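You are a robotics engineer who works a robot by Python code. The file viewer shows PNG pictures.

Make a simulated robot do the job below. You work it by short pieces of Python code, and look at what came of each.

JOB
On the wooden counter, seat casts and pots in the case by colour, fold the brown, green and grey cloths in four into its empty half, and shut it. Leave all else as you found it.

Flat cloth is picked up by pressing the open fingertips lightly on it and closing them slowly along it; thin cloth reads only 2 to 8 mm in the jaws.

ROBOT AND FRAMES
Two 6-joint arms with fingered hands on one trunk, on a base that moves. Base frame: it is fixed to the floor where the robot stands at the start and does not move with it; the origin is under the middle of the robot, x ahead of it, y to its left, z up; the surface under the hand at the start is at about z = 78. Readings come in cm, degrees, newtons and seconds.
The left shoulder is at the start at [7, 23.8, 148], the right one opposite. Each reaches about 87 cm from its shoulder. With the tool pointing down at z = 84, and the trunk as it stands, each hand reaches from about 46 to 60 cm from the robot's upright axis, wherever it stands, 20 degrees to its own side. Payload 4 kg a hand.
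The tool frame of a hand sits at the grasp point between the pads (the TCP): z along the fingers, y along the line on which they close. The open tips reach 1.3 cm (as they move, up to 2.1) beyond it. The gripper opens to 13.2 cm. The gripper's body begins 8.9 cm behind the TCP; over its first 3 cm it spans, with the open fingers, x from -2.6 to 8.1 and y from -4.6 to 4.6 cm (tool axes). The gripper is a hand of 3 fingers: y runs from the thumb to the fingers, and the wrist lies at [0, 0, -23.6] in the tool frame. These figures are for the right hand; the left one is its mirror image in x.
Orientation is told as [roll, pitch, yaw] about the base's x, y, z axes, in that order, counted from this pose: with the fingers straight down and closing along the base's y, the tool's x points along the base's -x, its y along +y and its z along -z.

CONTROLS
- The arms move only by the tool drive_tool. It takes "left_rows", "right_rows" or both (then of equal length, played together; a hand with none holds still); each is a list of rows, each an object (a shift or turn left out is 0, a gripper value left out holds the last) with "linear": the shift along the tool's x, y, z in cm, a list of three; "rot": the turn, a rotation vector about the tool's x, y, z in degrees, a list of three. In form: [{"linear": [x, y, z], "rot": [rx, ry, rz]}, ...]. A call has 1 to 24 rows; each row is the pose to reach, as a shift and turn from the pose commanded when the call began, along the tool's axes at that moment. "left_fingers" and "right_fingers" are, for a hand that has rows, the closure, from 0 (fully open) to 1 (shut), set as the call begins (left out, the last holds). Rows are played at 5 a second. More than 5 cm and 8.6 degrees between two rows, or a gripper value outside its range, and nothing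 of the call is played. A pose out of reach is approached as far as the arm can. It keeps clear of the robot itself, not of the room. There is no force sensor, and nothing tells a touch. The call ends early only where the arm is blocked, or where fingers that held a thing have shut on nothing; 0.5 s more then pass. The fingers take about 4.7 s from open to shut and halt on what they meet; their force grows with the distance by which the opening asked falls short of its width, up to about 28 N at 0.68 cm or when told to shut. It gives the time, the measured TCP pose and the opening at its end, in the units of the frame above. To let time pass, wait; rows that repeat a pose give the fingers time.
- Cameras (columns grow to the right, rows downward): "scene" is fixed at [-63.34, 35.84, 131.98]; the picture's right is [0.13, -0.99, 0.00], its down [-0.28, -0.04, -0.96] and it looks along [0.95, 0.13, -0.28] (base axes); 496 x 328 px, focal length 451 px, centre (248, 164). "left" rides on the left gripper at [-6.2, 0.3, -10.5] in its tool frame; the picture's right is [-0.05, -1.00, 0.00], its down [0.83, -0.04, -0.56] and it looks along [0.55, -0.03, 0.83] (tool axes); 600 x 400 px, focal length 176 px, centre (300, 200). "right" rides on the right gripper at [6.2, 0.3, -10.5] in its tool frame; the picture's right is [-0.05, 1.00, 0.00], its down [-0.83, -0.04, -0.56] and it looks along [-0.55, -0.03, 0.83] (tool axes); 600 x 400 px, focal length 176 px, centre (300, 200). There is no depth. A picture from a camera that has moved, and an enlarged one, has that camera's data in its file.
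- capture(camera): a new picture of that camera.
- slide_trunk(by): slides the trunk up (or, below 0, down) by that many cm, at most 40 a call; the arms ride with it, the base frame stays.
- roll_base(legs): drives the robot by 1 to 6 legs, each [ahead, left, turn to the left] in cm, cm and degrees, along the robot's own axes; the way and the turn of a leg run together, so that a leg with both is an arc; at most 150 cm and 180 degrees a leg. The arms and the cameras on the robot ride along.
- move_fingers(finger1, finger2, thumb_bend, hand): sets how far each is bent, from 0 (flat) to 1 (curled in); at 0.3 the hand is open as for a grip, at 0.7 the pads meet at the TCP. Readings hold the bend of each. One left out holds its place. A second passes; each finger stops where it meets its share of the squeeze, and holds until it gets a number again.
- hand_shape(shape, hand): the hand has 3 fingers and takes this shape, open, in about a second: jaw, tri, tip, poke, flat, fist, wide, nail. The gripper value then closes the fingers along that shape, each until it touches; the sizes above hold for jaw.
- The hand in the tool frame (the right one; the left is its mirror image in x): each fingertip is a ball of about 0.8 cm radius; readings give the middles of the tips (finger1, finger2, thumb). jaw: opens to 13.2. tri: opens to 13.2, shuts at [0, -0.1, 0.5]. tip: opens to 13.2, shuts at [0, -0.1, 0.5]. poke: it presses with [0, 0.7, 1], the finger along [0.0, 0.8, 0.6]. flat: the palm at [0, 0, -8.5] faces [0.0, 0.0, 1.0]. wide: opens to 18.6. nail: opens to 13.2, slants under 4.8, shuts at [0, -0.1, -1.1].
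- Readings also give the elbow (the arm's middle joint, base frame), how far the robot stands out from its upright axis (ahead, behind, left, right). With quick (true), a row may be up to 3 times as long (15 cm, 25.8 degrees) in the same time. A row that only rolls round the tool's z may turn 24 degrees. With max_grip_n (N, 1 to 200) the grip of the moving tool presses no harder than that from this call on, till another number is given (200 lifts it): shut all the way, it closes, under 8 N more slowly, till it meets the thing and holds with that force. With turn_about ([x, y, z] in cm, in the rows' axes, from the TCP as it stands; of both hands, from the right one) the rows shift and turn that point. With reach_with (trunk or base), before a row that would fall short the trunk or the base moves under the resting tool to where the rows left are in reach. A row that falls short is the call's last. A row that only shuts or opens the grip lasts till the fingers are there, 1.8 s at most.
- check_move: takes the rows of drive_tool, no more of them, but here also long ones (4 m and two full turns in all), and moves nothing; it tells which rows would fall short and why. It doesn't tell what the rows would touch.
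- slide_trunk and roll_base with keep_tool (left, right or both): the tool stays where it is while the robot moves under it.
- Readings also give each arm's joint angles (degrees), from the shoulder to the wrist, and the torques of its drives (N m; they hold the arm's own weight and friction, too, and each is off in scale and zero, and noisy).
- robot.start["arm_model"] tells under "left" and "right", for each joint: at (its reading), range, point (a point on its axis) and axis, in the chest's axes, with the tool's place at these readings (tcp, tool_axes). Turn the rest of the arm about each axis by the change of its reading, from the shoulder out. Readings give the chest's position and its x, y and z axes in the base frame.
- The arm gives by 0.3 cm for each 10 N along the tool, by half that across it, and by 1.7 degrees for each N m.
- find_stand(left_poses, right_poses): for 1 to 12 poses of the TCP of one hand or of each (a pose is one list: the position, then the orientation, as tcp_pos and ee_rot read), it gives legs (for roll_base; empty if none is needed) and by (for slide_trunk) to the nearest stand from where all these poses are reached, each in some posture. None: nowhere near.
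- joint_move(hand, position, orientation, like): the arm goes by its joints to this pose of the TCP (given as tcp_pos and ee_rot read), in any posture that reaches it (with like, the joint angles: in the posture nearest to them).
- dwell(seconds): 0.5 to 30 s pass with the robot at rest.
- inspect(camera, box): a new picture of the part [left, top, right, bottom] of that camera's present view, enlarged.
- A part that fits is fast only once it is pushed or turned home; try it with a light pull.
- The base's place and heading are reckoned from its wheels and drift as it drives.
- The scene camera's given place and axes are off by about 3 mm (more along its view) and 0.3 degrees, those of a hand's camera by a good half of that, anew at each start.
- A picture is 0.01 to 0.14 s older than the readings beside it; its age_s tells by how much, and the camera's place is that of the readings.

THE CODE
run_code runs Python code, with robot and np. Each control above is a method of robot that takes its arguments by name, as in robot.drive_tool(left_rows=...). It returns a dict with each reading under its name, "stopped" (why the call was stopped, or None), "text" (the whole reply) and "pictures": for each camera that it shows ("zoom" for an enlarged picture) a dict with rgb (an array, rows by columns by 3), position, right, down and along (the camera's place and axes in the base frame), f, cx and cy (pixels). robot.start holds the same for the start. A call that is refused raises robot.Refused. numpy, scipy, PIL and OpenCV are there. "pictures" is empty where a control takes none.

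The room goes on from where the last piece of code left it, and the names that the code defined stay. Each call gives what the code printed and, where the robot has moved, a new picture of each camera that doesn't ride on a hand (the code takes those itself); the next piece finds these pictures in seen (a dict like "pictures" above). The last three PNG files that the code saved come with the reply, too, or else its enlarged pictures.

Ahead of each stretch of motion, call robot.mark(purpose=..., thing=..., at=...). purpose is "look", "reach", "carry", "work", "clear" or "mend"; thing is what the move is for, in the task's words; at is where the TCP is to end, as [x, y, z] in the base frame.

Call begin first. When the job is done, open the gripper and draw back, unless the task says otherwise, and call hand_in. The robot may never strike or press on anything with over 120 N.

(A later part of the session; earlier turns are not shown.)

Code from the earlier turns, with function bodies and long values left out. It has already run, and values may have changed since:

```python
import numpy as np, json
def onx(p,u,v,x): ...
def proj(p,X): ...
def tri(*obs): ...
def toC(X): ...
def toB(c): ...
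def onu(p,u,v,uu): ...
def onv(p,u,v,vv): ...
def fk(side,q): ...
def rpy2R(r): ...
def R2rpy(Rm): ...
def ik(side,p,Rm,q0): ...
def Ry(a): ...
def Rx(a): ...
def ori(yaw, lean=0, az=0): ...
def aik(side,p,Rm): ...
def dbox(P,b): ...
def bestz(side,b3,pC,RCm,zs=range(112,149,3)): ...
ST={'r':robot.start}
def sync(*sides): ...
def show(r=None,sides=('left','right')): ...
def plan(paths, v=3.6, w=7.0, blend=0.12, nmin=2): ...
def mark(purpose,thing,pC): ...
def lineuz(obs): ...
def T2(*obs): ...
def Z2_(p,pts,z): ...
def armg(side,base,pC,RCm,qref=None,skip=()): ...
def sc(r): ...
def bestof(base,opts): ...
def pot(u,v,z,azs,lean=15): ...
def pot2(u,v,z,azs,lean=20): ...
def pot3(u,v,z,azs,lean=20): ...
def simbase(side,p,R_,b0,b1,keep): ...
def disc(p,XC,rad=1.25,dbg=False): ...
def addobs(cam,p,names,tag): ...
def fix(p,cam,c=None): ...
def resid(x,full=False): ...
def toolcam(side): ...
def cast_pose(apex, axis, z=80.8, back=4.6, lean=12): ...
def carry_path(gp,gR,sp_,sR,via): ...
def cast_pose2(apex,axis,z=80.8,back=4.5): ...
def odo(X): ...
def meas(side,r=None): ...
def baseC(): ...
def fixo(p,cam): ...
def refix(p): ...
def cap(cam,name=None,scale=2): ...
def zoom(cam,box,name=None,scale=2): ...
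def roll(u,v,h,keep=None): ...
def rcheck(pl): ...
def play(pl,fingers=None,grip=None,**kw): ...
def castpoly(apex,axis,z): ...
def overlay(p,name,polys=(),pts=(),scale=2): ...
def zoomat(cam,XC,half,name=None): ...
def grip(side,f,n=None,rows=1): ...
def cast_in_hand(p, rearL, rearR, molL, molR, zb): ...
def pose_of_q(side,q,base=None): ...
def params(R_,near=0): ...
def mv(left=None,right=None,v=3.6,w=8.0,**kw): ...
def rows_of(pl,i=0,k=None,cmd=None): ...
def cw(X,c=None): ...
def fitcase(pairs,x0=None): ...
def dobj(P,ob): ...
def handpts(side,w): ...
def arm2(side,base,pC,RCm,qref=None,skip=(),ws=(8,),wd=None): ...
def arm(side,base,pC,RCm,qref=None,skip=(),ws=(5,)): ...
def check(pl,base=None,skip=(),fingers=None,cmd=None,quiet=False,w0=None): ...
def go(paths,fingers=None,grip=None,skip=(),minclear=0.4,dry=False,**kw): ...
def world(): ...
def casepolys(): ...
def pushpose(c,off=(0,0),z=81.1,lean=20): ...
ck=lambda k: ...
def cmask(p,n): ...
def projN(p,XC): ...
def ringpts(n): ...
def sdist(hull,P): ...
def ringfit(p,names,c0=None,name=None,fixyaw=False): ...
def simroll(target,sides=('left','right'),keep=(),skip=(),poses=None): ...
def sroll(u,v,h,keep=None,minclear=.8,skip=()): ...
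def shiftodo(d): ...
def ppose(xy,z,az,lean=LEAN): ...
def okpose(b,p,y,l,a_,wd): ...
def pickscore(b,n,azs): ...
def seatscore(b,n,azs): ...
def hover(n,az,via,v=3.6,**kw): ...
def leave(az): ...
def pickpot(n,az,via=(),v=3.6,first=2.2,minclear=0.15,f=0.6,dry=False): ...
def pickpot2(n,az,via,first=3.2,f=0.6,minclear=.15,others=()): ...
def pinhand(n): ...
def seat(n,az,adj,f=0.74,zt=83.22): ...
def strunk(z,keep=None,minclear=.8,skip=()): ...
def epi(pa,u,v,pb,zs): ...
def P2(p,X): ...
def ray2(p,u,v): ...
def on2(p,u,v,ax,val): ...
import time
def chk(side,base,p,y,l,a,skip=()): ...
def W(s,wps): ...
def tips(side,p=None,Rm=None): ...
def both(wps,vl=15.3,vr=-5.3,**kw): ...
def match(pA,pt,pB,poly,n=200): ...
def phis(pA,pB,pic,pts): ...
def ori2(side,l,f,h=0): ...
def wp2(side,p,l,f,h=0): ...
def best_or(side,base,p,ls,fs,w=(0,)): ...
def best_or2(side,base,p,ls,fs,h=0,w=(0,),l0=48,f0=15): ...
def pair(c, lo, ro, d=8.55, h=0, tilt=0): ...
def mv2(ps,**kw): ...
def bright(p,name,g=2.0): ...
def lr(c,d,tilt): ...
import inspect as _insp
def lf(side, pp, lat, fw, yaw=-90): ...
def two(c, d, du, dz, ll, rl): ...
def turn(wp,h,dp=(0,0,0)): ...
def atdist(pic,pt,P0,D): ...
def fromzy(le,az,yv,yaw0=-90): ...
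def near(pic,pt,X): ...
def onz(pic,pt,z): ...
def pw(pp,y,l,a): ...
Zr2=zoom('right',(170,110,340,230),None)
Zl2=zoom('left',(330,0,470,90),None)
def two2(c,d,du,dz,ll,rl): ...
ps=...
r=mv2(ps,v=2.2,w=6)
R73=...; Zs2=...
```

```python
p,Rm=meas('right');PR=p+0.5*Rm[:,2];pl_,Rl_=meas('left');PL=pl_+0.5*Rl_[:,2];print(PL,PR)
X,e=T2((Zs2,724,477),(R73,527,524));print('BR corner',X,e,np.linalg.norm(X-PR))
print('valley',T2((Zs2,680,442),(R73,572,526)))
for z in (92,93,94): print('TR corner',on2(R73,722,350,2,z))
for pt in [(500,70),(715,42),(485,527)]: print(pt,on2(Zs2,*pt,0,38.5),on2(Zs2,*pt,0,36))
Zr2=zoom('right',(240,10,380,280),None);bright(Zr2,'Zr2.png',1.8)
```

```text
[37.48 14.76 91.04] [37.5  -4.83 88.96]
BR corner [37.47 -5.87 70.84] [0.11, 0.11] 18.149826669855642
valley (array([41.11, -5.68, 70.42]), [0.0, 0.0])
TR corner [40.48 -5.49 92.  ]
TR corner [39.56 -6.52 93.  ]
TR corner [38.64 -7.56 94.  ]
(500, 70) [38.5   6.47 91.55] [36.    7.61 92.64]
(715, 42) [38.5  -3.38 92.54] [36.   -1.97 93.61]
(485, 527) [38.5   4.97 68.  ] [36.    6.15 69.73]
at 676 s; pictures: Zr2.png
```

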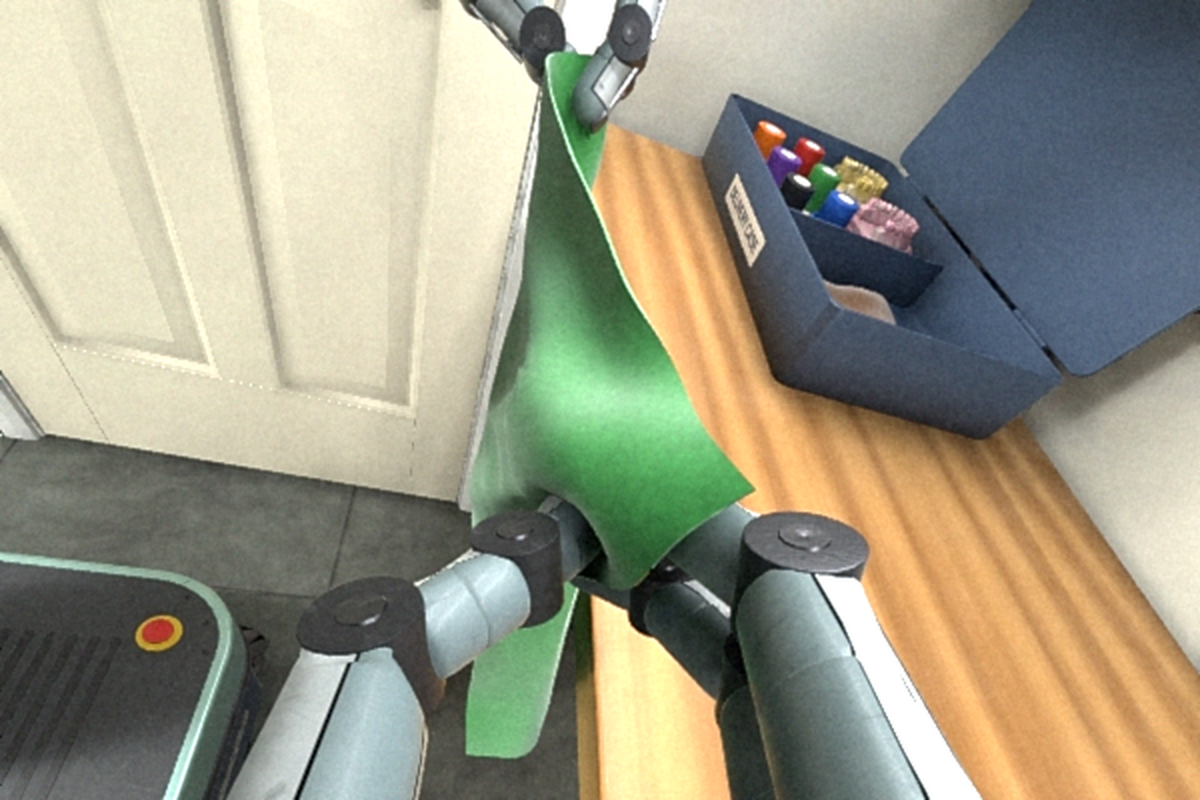

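```python
def two3(c,d,du,dz,ll,rl,hr=0,hl=0):
    dv=np.sqrt(d*d-du*du-dz*dz);e=np.array([du,dv,dz])/2
    o=[]
    for s,pp,(l,f),h in (('left',np.array(c)+e,ll,hl),('right',np.array(c)-e,rl,hr)):
        R_=ori2(s,l,f,h);o.append(wp2(s,pp-0.5*R_[:,2],l,f,h))
    return o
ps=[two3((38,5,88.6),19.9,0,3.4,(33,23),(62,14),hr=28)]
print(ps[-1])
mark('mend','green cloth',ps[-1][1][0])
r=mv2(ps,v=1.5,w=6)
if r:
    time.sleep(1.2)
    Zs2=zoom('scene',(385,200,475,328),None);bright(Zs2,'Zs2.png',1.8);R74=cap('right','R74.png');L74=cap('left','L74.png')
```

```text
[(array([37.84, 15.08, 90.69]), np.float64(-96.8975542362025), np.float64(39.46614203393292), np.float64(-58.96580588939179)), (array([38.16, -5.22, 87.13]), np.float64(-53.56113510812992), np.float64(62.90120074536456), np.float64(110.67017065685104))]
left 6 rows; [] margin (10.4, 1, array([   9.,   -2.,    0.,  121.,   32., -105.,    9.])) dq 2 end [   9.   -2.    0.  119.   32. -103.    8.]
right 6 rows; [] margin (0.7, 6, array([  30.,    7.,    0.,   67.,   70., -114.,  -20.])) dq 8 end [  30.    7.    0.   67.   70. -114.  -20.]
t 678.0 stopped None base [-11.2   5.   -0.  122.7]
  left [37.84 15.05 90.73] z [ 0.33 -0.54 -0.77] y [ 0.92 -0.    0.39] w 0.0 q [8.9, -2.4, 0.0, 120.1, 31.7, -103.9, 7.7] err [ 0.   -0.03  0.04]
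  right [38.16 -5.26 87.1 ] z [-0.32  0.83 -0.45] y [0.85 0.46 0.25] w 0.0 q [29.6, 7.5, 0.0, 68.2, 70.4, -114.5, -19.8] err [-0.   -0.04 -0.03]
at 679 s; pictures: scene, Zs2.png, R74.png, L74.png
```

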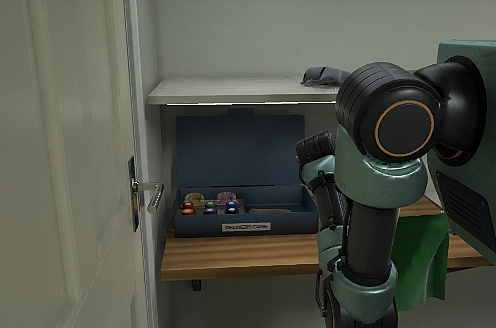

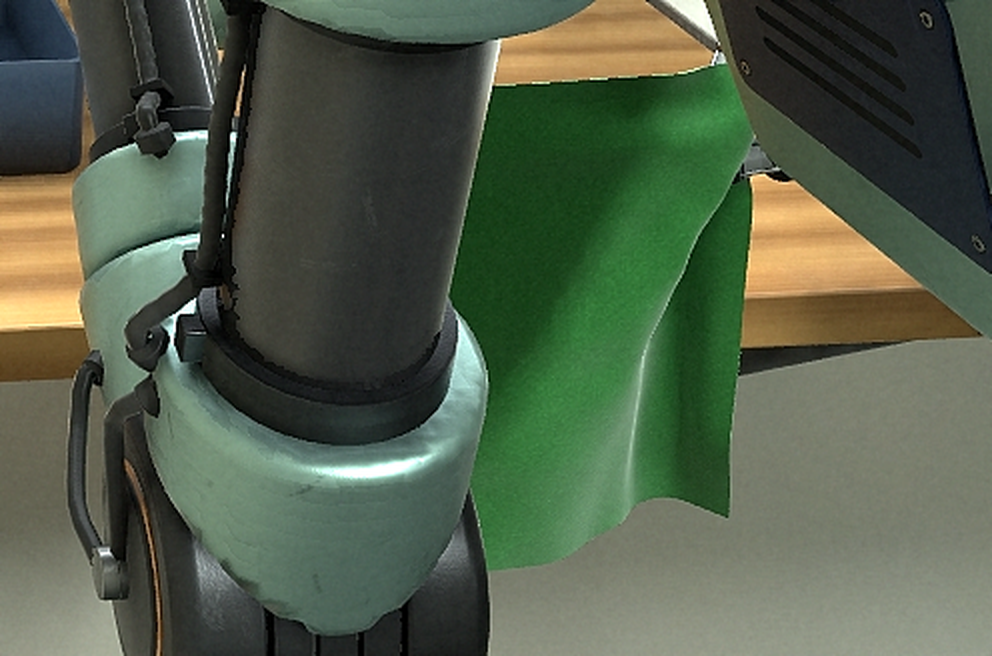

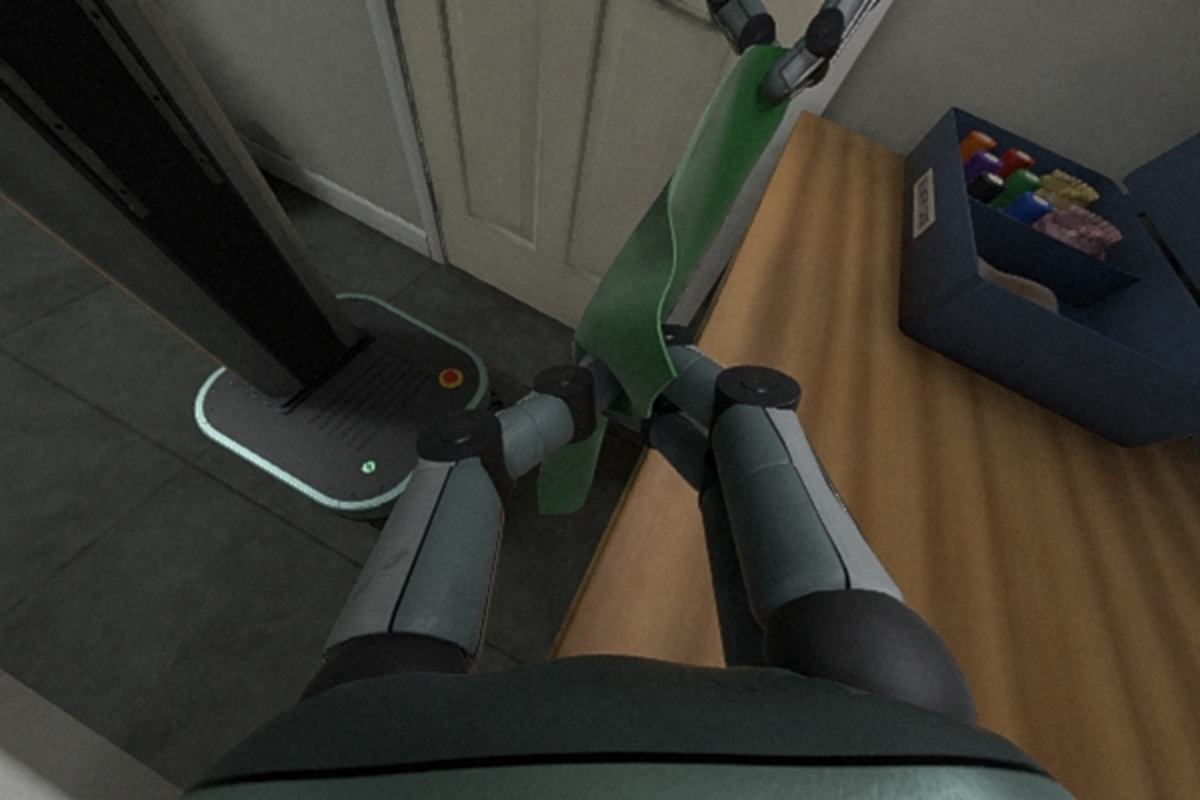

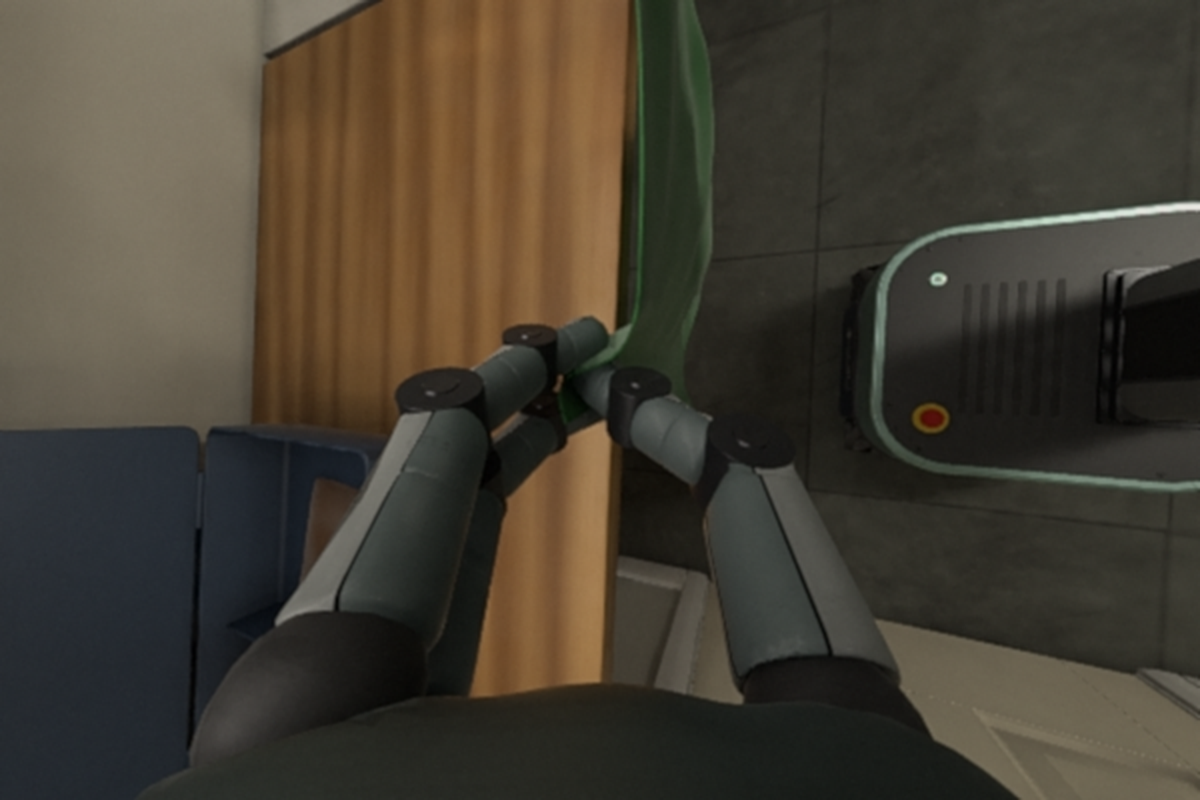

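```python
X,e=T2((Zs2,728,517),(R74,540,513));print('BR corner',X,e)
print('valley',match(R74,(580,512),Zs2,[(630,510),(650,498),(680,499),(710,510),(728,517)]))
print('mid',match(R74,(560,514),Zs2,[(630,510),(650,498),(680,499),(710,510),(728,517)]))
for pt in [(539,485),(542,465)]:
    print('edge',match(R74,pt,Zs2,[(728,517),(732,450),(738,370),(746,280),(752,190)]))
for pt in [(590,480),(600,440)]:
    print('valley line',[on2(R74,*pt,2,z) for z in (72,76,80)])
```

```text
BR corner [37.8  -6.51 68.41] [0.13, 0.13]
valley (array([40.65, -4.62, 67.64]), 0.0, (np.float64(657.0), np.float64(498.0)))
mid (array([39.29, -5.67, 68.17]), 0.0, (np.float64(693.0), np.float64(504.0)))
edge (array([37.18, -5.93, 73.91]), 0.0, (np.float64(734.0), np.float64(422.0)))
edge (array([37.02, -5.66, 77.12]), 0.0, (np.float64(739.0), np.float64(362.0)))
valley line [array([40.03, -3.31, 72.  ]), array([39.92, -4.66, 76.  ]), array([39.81, -6.01, 80.  ])]
valley line [array([39.27, -0.1 , 72.  ]), array([39.27, -1.95, 76.  ]), array([39.28, -3.81, 80.  ])]
at 679 s; pictures: none, as the robot has not moved
```

```python
ps=[two3((43.0,5.2,85.0),19.9,2.0,2.6,(33,23),(60,14),hr=24)]
mark('work','green cloth',ps[-1][1][0]+np.array([9,0,0]))
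r=mv2(ps,v=1.8,w=6)
if r: r=sroll(-2,5,0)
if r:
    time.sleep(.6)
    Zs2=zoom('scene',(365,190,455,300),None);bright(Zs2,'Zs2.png',1.8);R75=cap('right','R75.png');L75=cap('left','L75.png')
```

```text
left 6 rows; [] margin (12.1, 1, array([   9.,   -2.,    0.,  119.,   32., -103.,    8.])) dq 4 end [ 15.  -1.   0. 103.  32. -94.   3.]
right 6 rows; [] margin (1.1, 1, array([  30.,    7.,    0.,   67.,   70., -114.,  -20.])) dq 4 end [  35.    6.    0.   54.   65. -107.  -26.]
t 680.2 stopped None base [-11.2   5.   -0.  122.7]
  left [43.81 15.29 86.69] z [ 0.33 -0.54 -0.77] y [ 0.92 -0.    0.39] w 0.0 q [14.9, -1.1, 0.0, 103.8, 32.1, -94.8, 2.7] err [-0.02  0.01  0.  ]
  right [42.16 -5.03 83.92] z [-0.24  0.84 -0.49] y [0.89 0.4  0.24] w 0.0 q [34.8, 6.6, 0.0, 55.5, 64.9, -107.4, -25.8] err [ 0.04  0.01 -0.02]
base move left [('cright', 4.57, 'f0', np.float64(1.0)), ('cfront', 4.69, 'f0', np.float64(1.0)), ('led', 6.7, 'wrist', np.float64(1.0))] margin 16.1 end [53.   15.36 86.69]
base move right [('counter', 4.1, 'f0', np.float64(0.0)), ('bracket', 8.02, 'wrist', np.float64(1.0)), ('table', 10.18, 'palm', np.float64(0.0))] margin 7.9 end [51.3  -4.96 83.94]
t 682.3 stopped None base [ -2.2   5.   -0.  122.7]
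  left [52.79 15.27 86.71] z [ 0.33 -0.54 -0.77] y [ 0.92 -0.    0.39] w 0.0 q [14.9, -1.1, 0.0, 103.8, 32.0, -94.8, 2.7] err [0. 0. 0.]
  right [51.11 -5.02 83.95] z [-0.24  0.84 -0.49] y [0.89 0.4  0.24] w 0.0 q [34.7, 6.6, 0.0, 55.7, 64.9, -107.4, -25.7] err [0. 0. 0.]
at 684 s; pictures: scene, Zs2.png, R75.png, L75.png
```

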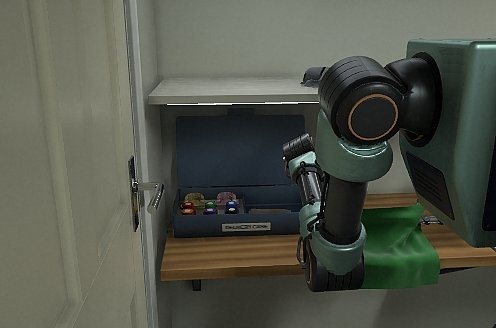

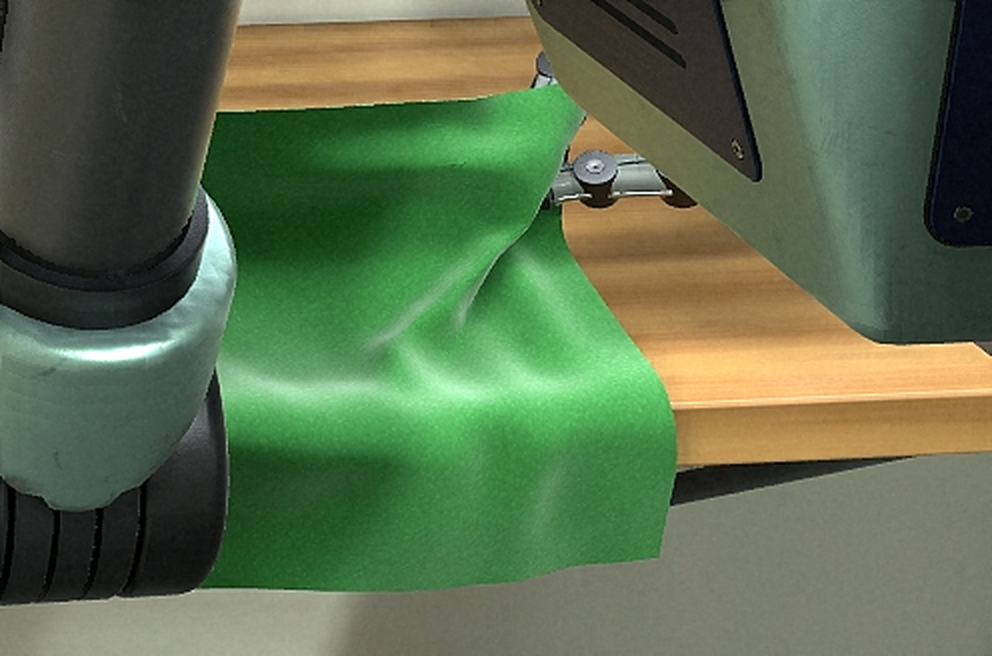

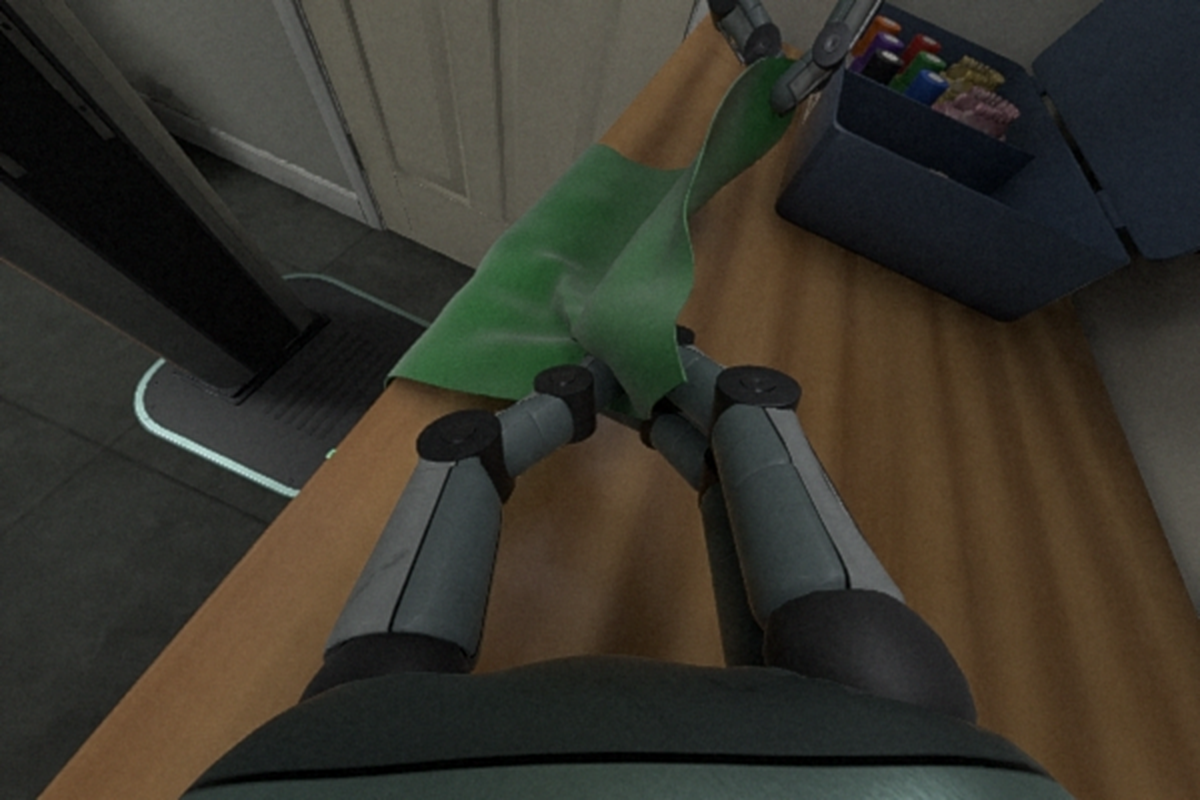

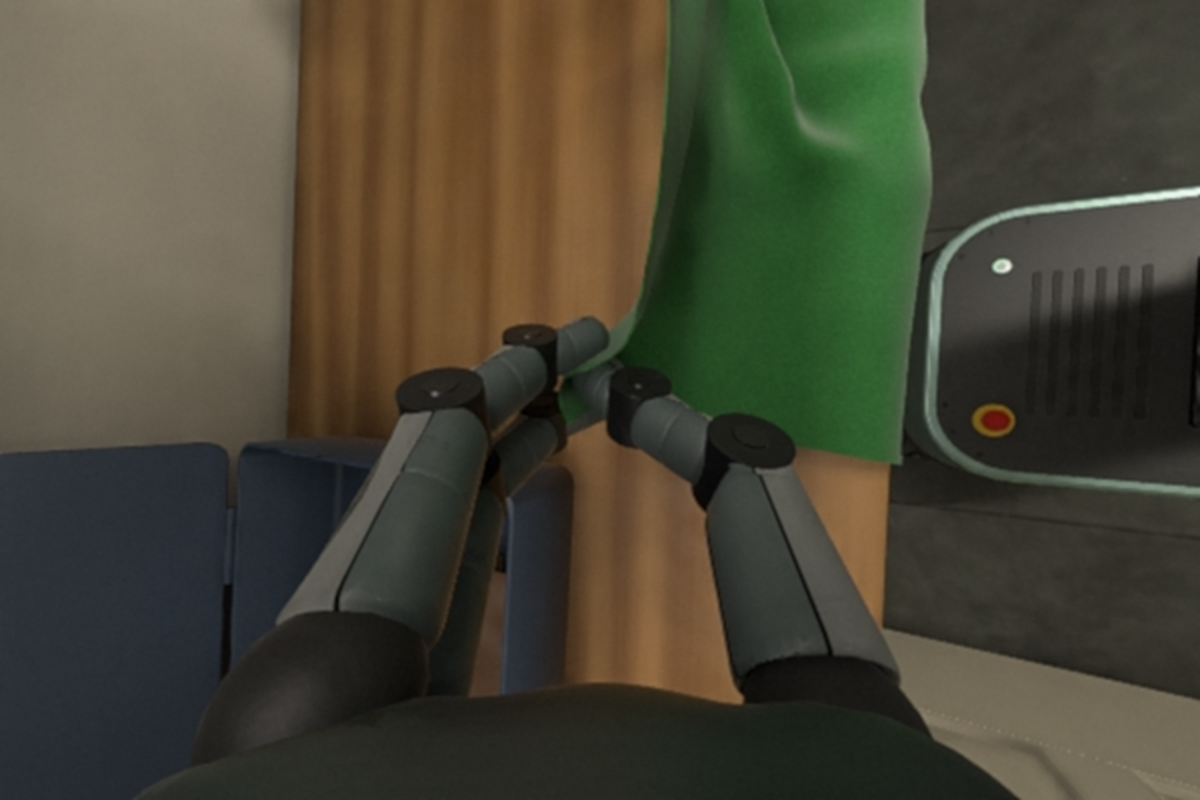

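```python
print('left edge',on2(L75,890,463,2,78.2),on2(R75,600,144,2,78.2))
print('right edge',on2(R75,392,378,2,78.2),on2(R75,520,399,2,78.3))
for pt in [(659,557),(450,590),(205,588)]: print(pt,on2(Zs2,*pt,0,41.0))
print(on2(Zs2,700,407,2,78),on2(Zs2,700,466,0,41.6))
```

```text
left edge [41.98 18.36 78.2 ] [42.59 19.13 78.2 ]
right edge [42.22 -6.14 78.2 ] [47.94 -4.37 78.3 ]
(659, 557) [41.   -6.09 71.28]
(450, 590) [41.    2.81 70.18]
(205, 588) [41.   13.31 70.84]
[41.37 -7.22 78.  ] [41.6  -7.7  75.12]
at 684 s; pictures: none, as the robot has not moved
```

```python
ps=[two3((55.5,4.9,83.3),20.2,2.9,1.8,(30,24),(57,16),hr=10),two3((59.3,4.7,81.5),20.5,3.5,0.7,(28,25),(55,18),hr=0)]
print(ps[-1])
mark('work','green cloth',ps[-1][1][0])
r=mv2(ps,v=1.8,w=6)
if r:
    time.sleep(.6)
    Zs2=zoom('scene',(365,190,455,300),None);bright(Zs2,'Zs2.png',1.8);R76=cap('right','R76.png');L76=cap('left','L76.png')
```

```text
[(array([60.86, 15.03, 82.25]), np.float64(-96.32757366163048), np.float64(36.84866632392351), np.float64(-51.521292102181405)), (array([57.46, -5.8 , 81.42]), np.float64(-80.57328015979448), np.float64(56.940914882340024), np.float64(77.79078391695408))]
left 7 rows; [('cright', 1.92, 'f1', 7), ('counter', 2.69, 'th0', 7), ('cfront', 2.75, 'th2', 7)] margin (14.0, 4, array([ 20.,  -3.,   0.,  93.,  27., -89.,  -1.])) dq 4 end [ 25.  -3.   0.  81.  25. -82.  -4.]
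right 7 rows; [('counter', 1.68, 'f0', 7)] margin (9.1, 1, array([  34.,    7.,    0.,   56.,   65., -106.,  -25.])) dq 6 end [ 27.   7.   0.  65.  63. -84. -14.]
t 685.4 stopped None base [ -2.2   4.9  -0.  122.7]
  left [60.92 14.99 82.18] z [ 0.38 -0.47 -0.8 ] y [0.91 0.   0.42] w 0.0 q [25.0, -3.7, 0.0, 81.8, 24.5, -82.2, -3.5] err [ 0.05 -0.04 -0.07]
  right [57.48 -5.8  81.39] z [ 0.18  0.82 -0.55] y [ 0.95 -0.    0.31] w 0.0 q [26.7, 7.6, 0.0, 66.3, 63.2, -84.0, -14.0] err [ 0.02  0.01 -0.03]
at 686 s; pictures: scene, Zs2.png, R76.png, L76.png
```

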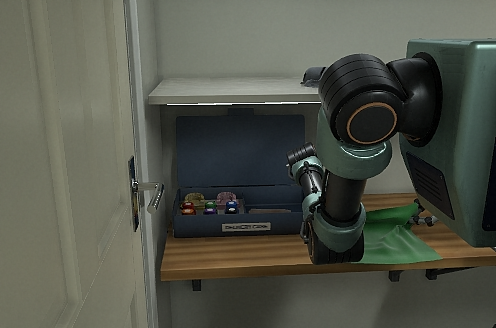

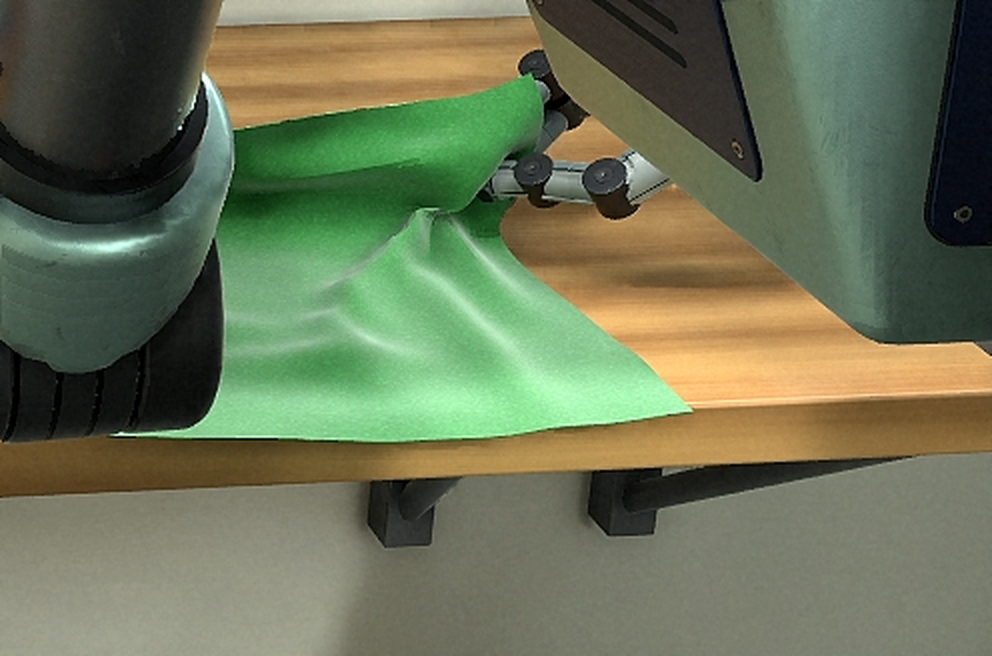

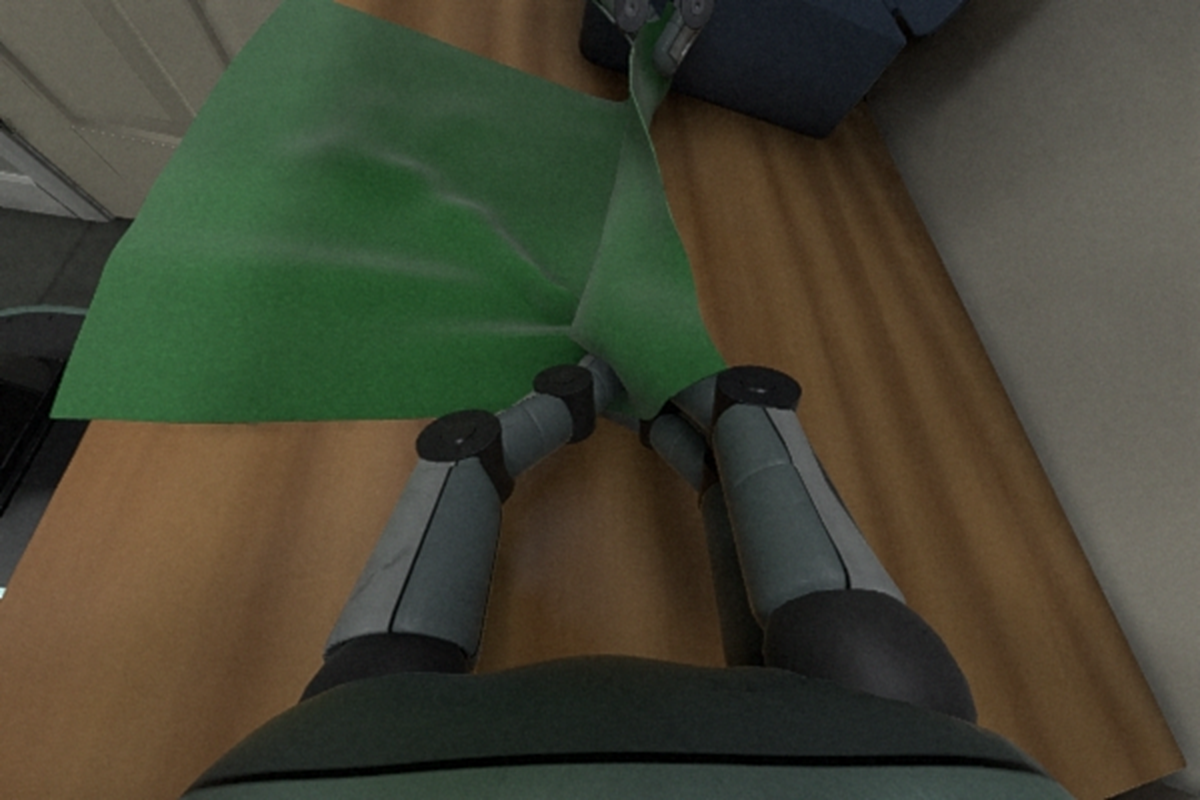

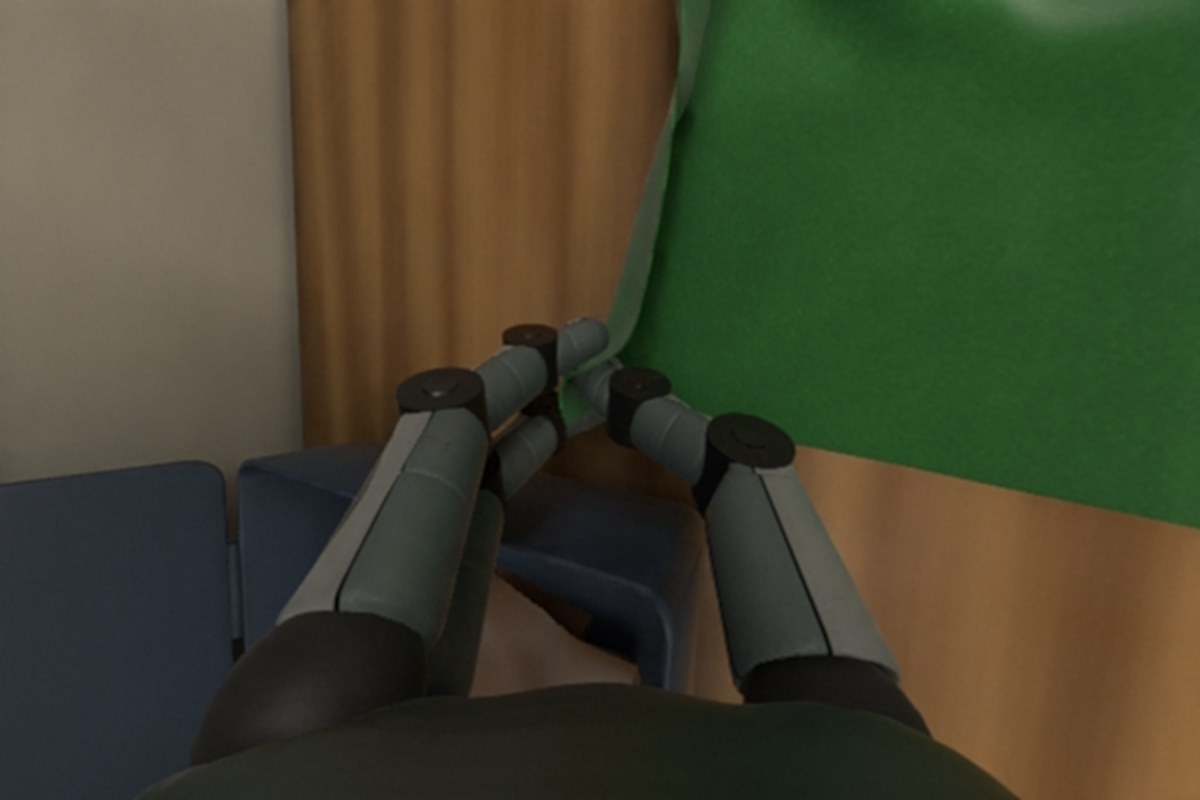

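```python
print('BR',T2((Zs2,693,410),(R76,51,417)))
print('counter edge',on2(R76,90,421,2,78),on2(R76,20,560,2,78))
for pt in [(110,436),(380,441),(560,427),(693,410)]: print(pt,on2(Zs2,*pt,2,78.0),on2(Zs2,*pt,2,77.6))
for pt in [(105,268),(160,175),(220,85),(280,5)]: print(pt,on2(R76,*pt,2,78.0))
print('left edge',on2(R76,335,2,2,78.1),on2(R76,600,97,2,78.1),on2(L76,1199,526,2,78.1),on2(L76,800,446,2,78.1))
print('right edge',on2(R76,250,422,2,78.1),on2(R76,430,419,2,78.1))
```

```text
BR (array([41.37, -6.87, 77.88]), [0.05, 0.05])
counter edge [42.4  -6.94 78.  ] [ 42.44 -10.8   78.  ]
(110, 436) [41.12 17.7  78.  ] [41.82 17.47 77.6 ]
(380, 441) [39.77  6.99 78.  ] [40.47  6.68 77.6 ]
(560, 427) [40.25 -0.73 78.  ] [40.95 -1.1  77.6 ]
(693, 410) [41.15 -6.81 78.  ] [41.86 -7.22 77.6 ]
(105, 268) [40.75 -1.42 78.  ]
(160, 175) [40.72  3.23 78.  ]
(220, 85) [40.89  9.24 78.  ]
(280, 5) [41.35 16.63 78.  ]
left edge [43.61 18.27 78.1 ] [59.32 16.98 78.1 ] [44.78 18.16 78.1 ] [54.37 17.26 78.1 ]
right edge [46.39 -6.78 78.1 ] [51.85 -6.35 78.1 ]
at 686 s; pictures: none, as the robot has not moved
```

```python
def LR(Lp,Rp,ll,rl,vl=14.75,dv=19.9,hl=0,hr=0):
    o=[]
    for s,pp,(l,f),h in (('left',np.array([Lp[0],vl,Lp[1]]),ll,hl),('right',np.array([Rp[0],vl-dv,Rp[1]]),rl,hr)):
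        R_=ori2(s,l,f,h);o.append(wp2(s,pp-0.5*R_[:,2],l,f,h))
    return o
ps=[LR((58.3,81.6),(55.0,80.9),(29,25),(55,19)),LR((54.3,85.0),(52.3,82.2),(31,25),(55,24),vl=15.0),LR((48.8,86.0),(49.6,82.8),(32,26),(54,32),vl=15.3)]
mark('work','green cloth',ps[-1][1][0])
r=mv2(ps,v=1.8,w=6)
if r:
    time.sleep(.6)
    Zs2=zoom('scene',(365,190,455,300),None);bright(Zs2,'Zs2.png',1.8);R77=cap('right','R77.png');L77=cap('left','L77.png')
```

```text
left 9 rows; [('cright', 1.86, 'f1', 2), ('cfront', 2.41, 'f1', 3), ('counter', 2.58, 'th0', 2)] margin (13.0, 3, array([ 19.,  -3.,   0.,  90.,  26., -85.,  -3.])) dq 4 end [  6.  -1.   0. 114.  31. -94.   2.]
right 9 rows; [('counter', 1.52, 'f0', 2)] margin (30.5, 1, array([ 26.,   7.,   0.,  67.,  63., -84., -14.])) dq 6 end [  5.   9.   0.  96.  65. -77. -17.]
t 687.9 stopped None base [ -2.3   4.9  -0.  122.7]
  left [48.59 15.56 86.36] z [ 0.37 -0.53 -0.76] y [0.9  0.   0.44] w 0.0 q [6.0, -1.5, 0.0, 114.2, 30.8, -93.7, 1.6] err [-0.02 -0.   -0.02]
  right [49.43 -5.02 83.05] z [ 0.31  0.81 -0.5 ] y [ 0.85 -0.    0.53] w 0.0 q [5.2, 9.6, 0.0, 96.4, 65.2, -77.1, -16.4] err [-0.01 -0.01  0.  ]
at 688 s; pictures: scene, Zs2.png, R77.png, L77.png
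```

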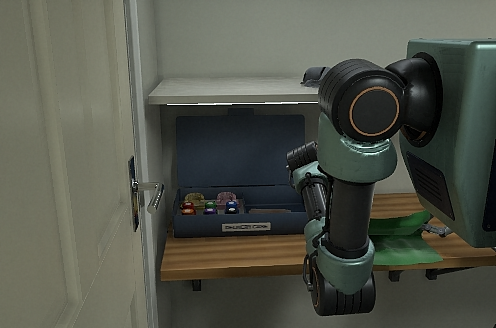

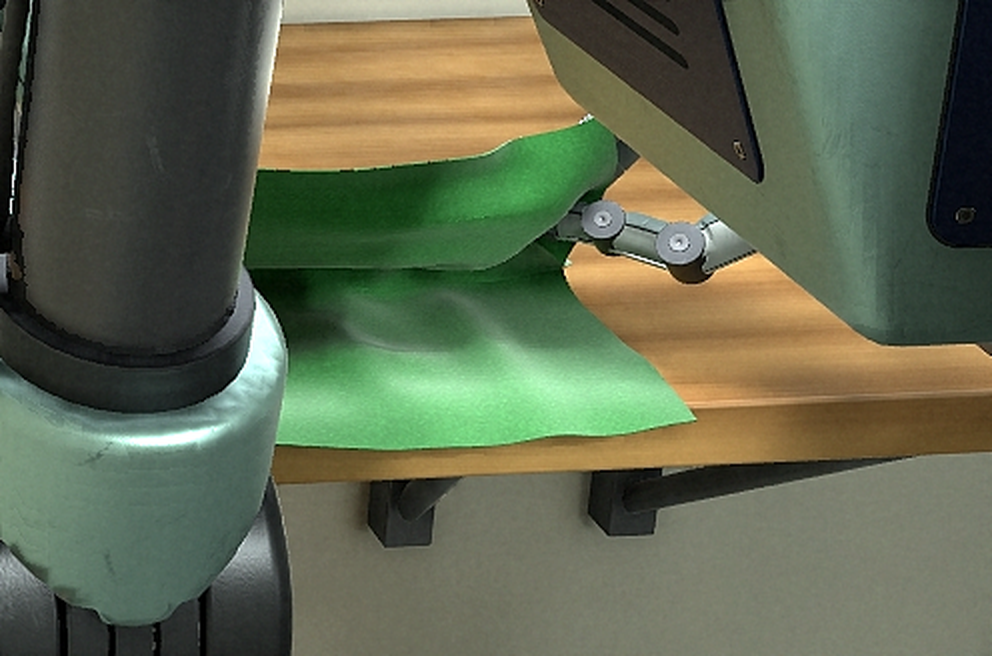

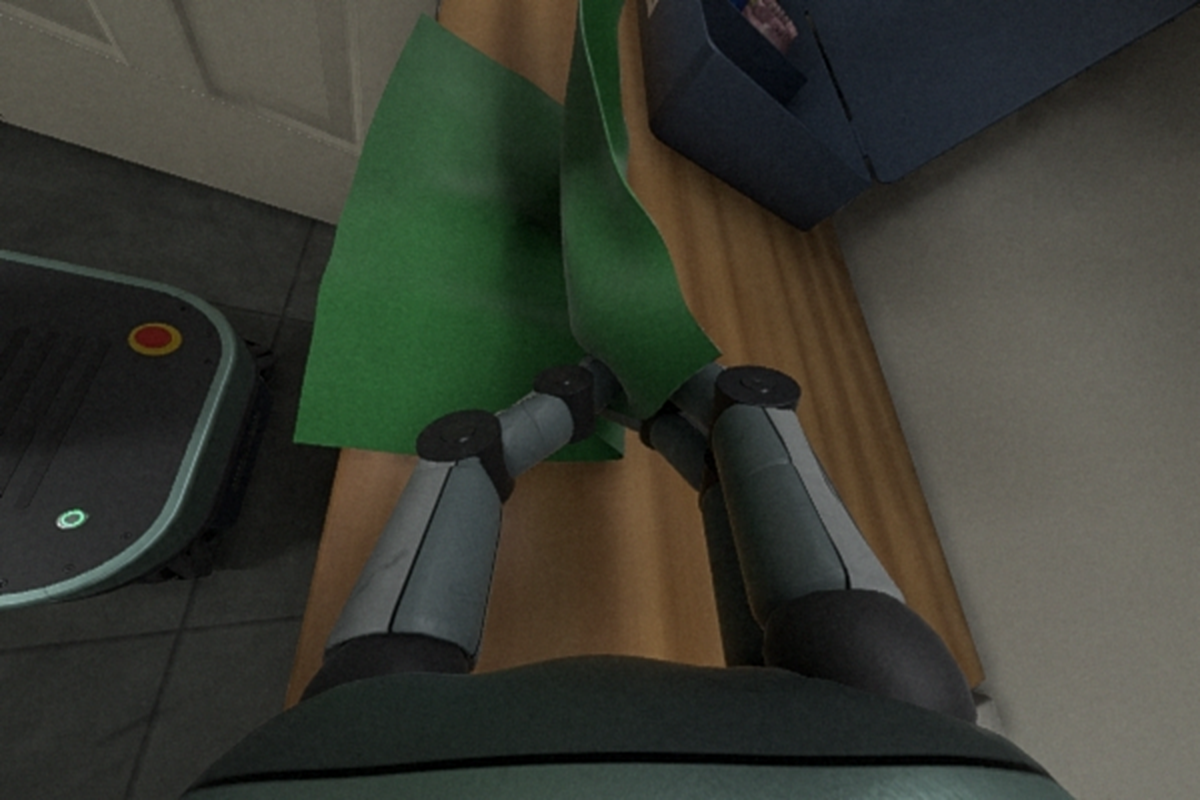

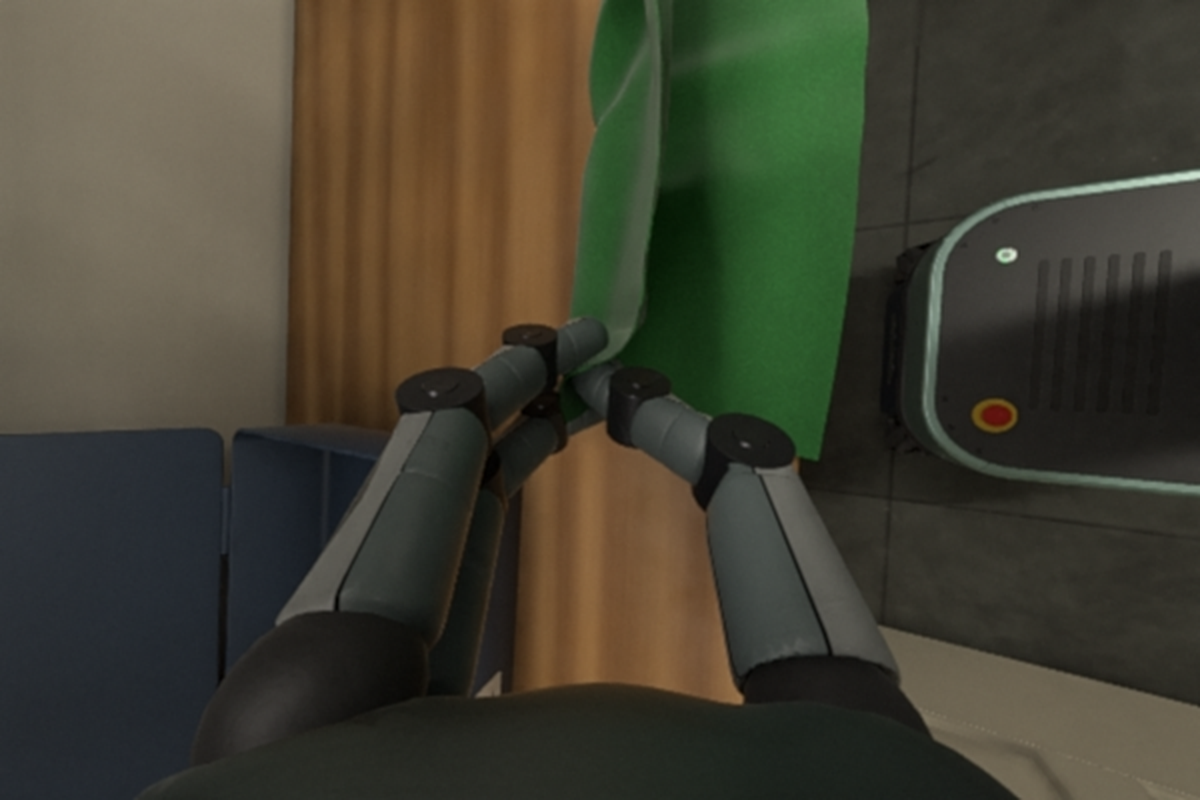

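```python
print('BL',T2((L77,820,459),(R77,422,14)),'BR',T2((Zs2,696,420),(R77,294,441)))
print('counter edge',on2(R77,341,449,2,78),on2(R77,439,22,2,78),on2(L77,798,459,2,78))
print('fold right',on2(R77,622,458,2,78.6),T2((R77,622,458),(Zs2,568,265)))
print('TR',T2((R77,720,355),(Zs2,592,117)))
for pt in [(865,100),(850,280)]: print(on2(L77,*pt,2,77.7))
```

```text
BL (array([41.18, 18.7 , 78.09]), [0.2, 0.2]) BR (array([40.82, -6.72, 77.75]), [0.07, 0.07])
counter edge [42.19 -6.87 78.  ] [42.26 19.04 78.  ] [41.85 18.83 78.  ]
fold right [53.3  -6.53 78.6 ] (array([52.87, -6.72, 79.08]), [0.11, 0.11])
TR (array([50.43, -5.8 , 87.34]), [0.11, 0.11])
[40.03  2.35 77.7 ]
[40.17 10.4  77.7 ]
at 688 s; pictures: none, as the robot has not moved
```

```python
ps=[LR((46.8,82.6),(49.0,82.0),(30,28),(53,36),vl=15.9),LR((46.2,79.25),(49.0,81.0),(28,30),(52,38),vl=16.1)]
mark('work','green cloth',ps[-1][0][0])
r=mv2(ps,v=[1.6,0.9],w=6,minclear=0.05)
if r:
    time.sleep(.3)
    print(tips('left'),ST['r']['left_fingertips'])
    L78=cap('left','L78.png');R78=cap('right','R78.png')
```

```text
left 8 rows; [('counter', 0.03, 'th0', 8)] margin (11.9, 8, array([ -5.,  -3.,   0., 113.,  26., -80.,  -7.])) dq 4 end [ -5.  -3.   0. 113.  26. -80.  -7.]
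right 8 rows; [('counter', 1.68, 'th0', 8)] margin (30.1, 8, array([  1.,   7.,   0.,  97.,  63., -72., -24.])) dq 2 end [  1.   7.   0.  97.  63. -72. -24.]
NOT RUN: clearance
at 688 s; pictures: scene
```

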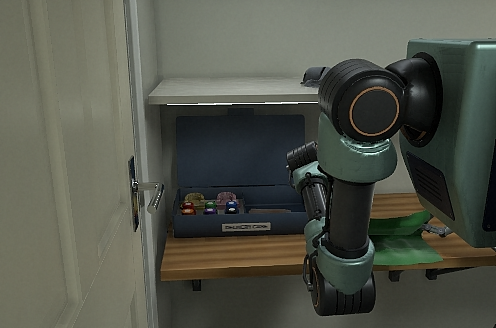

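```python
wl=ps[-1][0];print(tips('left',wl[0],ori(*wl[1:])))
import re
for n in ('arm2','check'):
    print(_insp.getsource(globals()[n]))
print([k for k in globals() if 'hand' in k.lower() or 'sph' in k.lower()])
```

```text
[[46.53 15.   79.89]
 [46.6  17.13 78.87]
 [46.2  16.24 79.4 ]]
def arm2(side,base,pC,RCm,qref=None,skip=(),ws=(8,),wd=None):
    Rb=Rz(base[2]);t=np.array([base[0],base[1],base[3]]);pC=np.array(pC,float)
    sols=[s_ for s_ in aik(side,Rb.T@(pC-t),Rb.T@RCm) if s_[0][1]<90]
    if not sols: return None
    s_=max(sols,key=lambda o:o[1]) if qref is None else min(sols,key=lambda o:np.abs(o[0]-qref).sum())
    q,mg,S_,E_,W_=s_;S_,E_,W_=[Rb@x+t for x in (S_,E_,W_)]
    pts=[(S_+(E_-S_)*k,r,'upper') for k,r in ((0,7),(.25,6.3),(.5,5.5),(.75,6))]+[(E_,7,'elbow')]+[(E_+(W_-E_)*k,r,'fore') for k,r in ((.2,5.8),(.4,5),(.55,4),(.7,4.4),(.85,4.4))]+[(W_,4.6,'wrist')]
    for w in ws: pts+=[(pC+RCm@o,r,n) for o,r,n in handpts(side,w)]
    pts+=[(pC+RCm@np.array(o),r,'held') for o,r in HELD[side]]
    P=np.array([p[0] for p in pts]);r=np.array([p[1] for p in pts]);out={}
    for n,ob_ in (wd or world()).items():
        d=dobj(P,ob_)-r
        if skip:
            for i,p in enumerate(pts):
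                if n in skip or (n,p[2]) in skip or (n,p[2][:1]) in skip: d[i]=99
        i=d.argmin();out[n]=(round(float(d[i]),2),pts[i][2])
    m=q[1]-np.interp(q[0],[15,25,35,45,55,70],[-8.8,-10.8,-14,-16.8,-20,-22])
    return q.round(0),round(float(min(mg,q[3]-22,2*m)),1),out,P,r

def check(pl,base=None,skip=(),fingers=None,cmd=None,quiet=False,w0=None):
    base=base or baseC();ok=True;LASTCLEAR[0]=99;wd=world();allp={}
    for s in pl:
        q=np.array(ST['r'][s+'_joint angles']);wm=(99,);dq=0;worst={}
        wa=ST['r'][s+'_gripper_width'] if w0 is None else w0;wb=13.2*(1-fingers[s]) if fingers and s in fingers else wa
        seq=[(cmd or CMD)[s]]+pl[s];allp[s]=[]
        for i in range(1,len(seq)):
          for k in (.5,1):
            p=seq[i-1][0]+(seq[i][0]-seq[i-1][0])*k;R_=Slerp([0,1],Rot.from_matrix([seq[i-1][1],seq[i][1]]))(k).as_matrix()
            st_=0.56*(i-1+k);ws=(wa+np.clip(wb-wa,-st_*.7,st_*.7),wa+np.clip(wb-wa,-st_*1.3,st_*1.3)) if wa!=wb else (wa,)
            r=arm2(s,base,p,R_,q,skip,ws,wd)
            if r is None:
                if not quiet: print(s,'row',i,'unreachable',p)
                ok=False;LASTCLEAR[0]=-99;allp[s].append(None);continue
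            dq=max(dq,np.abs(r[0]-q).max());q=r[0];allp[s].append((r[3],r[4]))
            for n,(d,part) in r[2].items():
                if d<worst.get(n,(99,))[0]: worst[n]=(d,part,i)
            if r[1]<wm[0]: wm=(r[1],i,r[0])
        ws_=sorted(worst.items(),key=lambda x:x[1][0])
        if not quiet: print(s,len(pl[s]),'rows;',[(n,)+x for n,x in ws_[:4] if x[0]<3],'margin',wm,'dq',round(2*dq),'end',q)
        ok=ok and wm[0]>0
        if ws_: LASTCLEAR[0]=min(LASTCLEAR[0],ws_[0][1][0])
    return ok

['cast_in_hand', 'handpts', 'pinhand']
at 688 s; pictures: none, as the robot has not moved
```

```python
ps=[LR((46.8,82.6),(49.0,82.0),(30,28),(53,36),vl=15.9),LR((46.4,79.38),(49.0,81.0),(28,30),(52,38),vl=16.1)]
mark('work','green cloth',ps[-1][0][0])
r=mv2(ps,v=[1.6,0.9],w=6,minclear=0.05)
if r:
    time.sleep(.3)
    print(tips('left'),ST['r']['left_fingertips'])
    L78=cap('left','L78.png');R78=cap('right','R78.png')
```

```text
left 8 rows; [('counter', 0.15, 'th0', 8)] margin (11.9, 8, array([ -5.,  -3.,   0., 113.,  26., -80.,  -6.])) dq 4 end [ -5.  -3.   0. 113.  26. -80.  -6.]
right 8 rows; [('counter', 1.68, 'th0', 8)] margin (30.1, 8, array([  1.,   7.,   0.,  97.,  63., -72., -24.])) dq 2 end [  1.   7.   0.  97.  63. -72. -24.]
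t 690.0 stopped None base [ -2.4   4.9  -0.  122.7]
  left [46.17 16.29 79.88] z [ 0.44 -0.47 -0.76] y [ 0.86 -0.    0.5 ] w 0.0 q [-4.8, -3.3, 0.0, 113.7, 25.8, -80.6, -6.6] err [-0.01 -0.05  0.12]
  right [48.75 -4.23 81.27] z [ 0.38  0.79 -0.49] y [0.79 0.   0.62] w 0.0 q [1.2, 7.4, 0.0, 97.6, 62.8, -71.8, -23.4] err [-0.06 -0.04  0.03]
[[46.72 14.96 80.14]
 [46.72 17.23 79.18]
 [46.33 16.15 79.84]] [[-1.15, 0.61, 0.67], [1.24, 0.12, 0.33], [-0.07, 0.12, 0.17]]
at 690 s; pictures: scene, L78.png, R78.png
```

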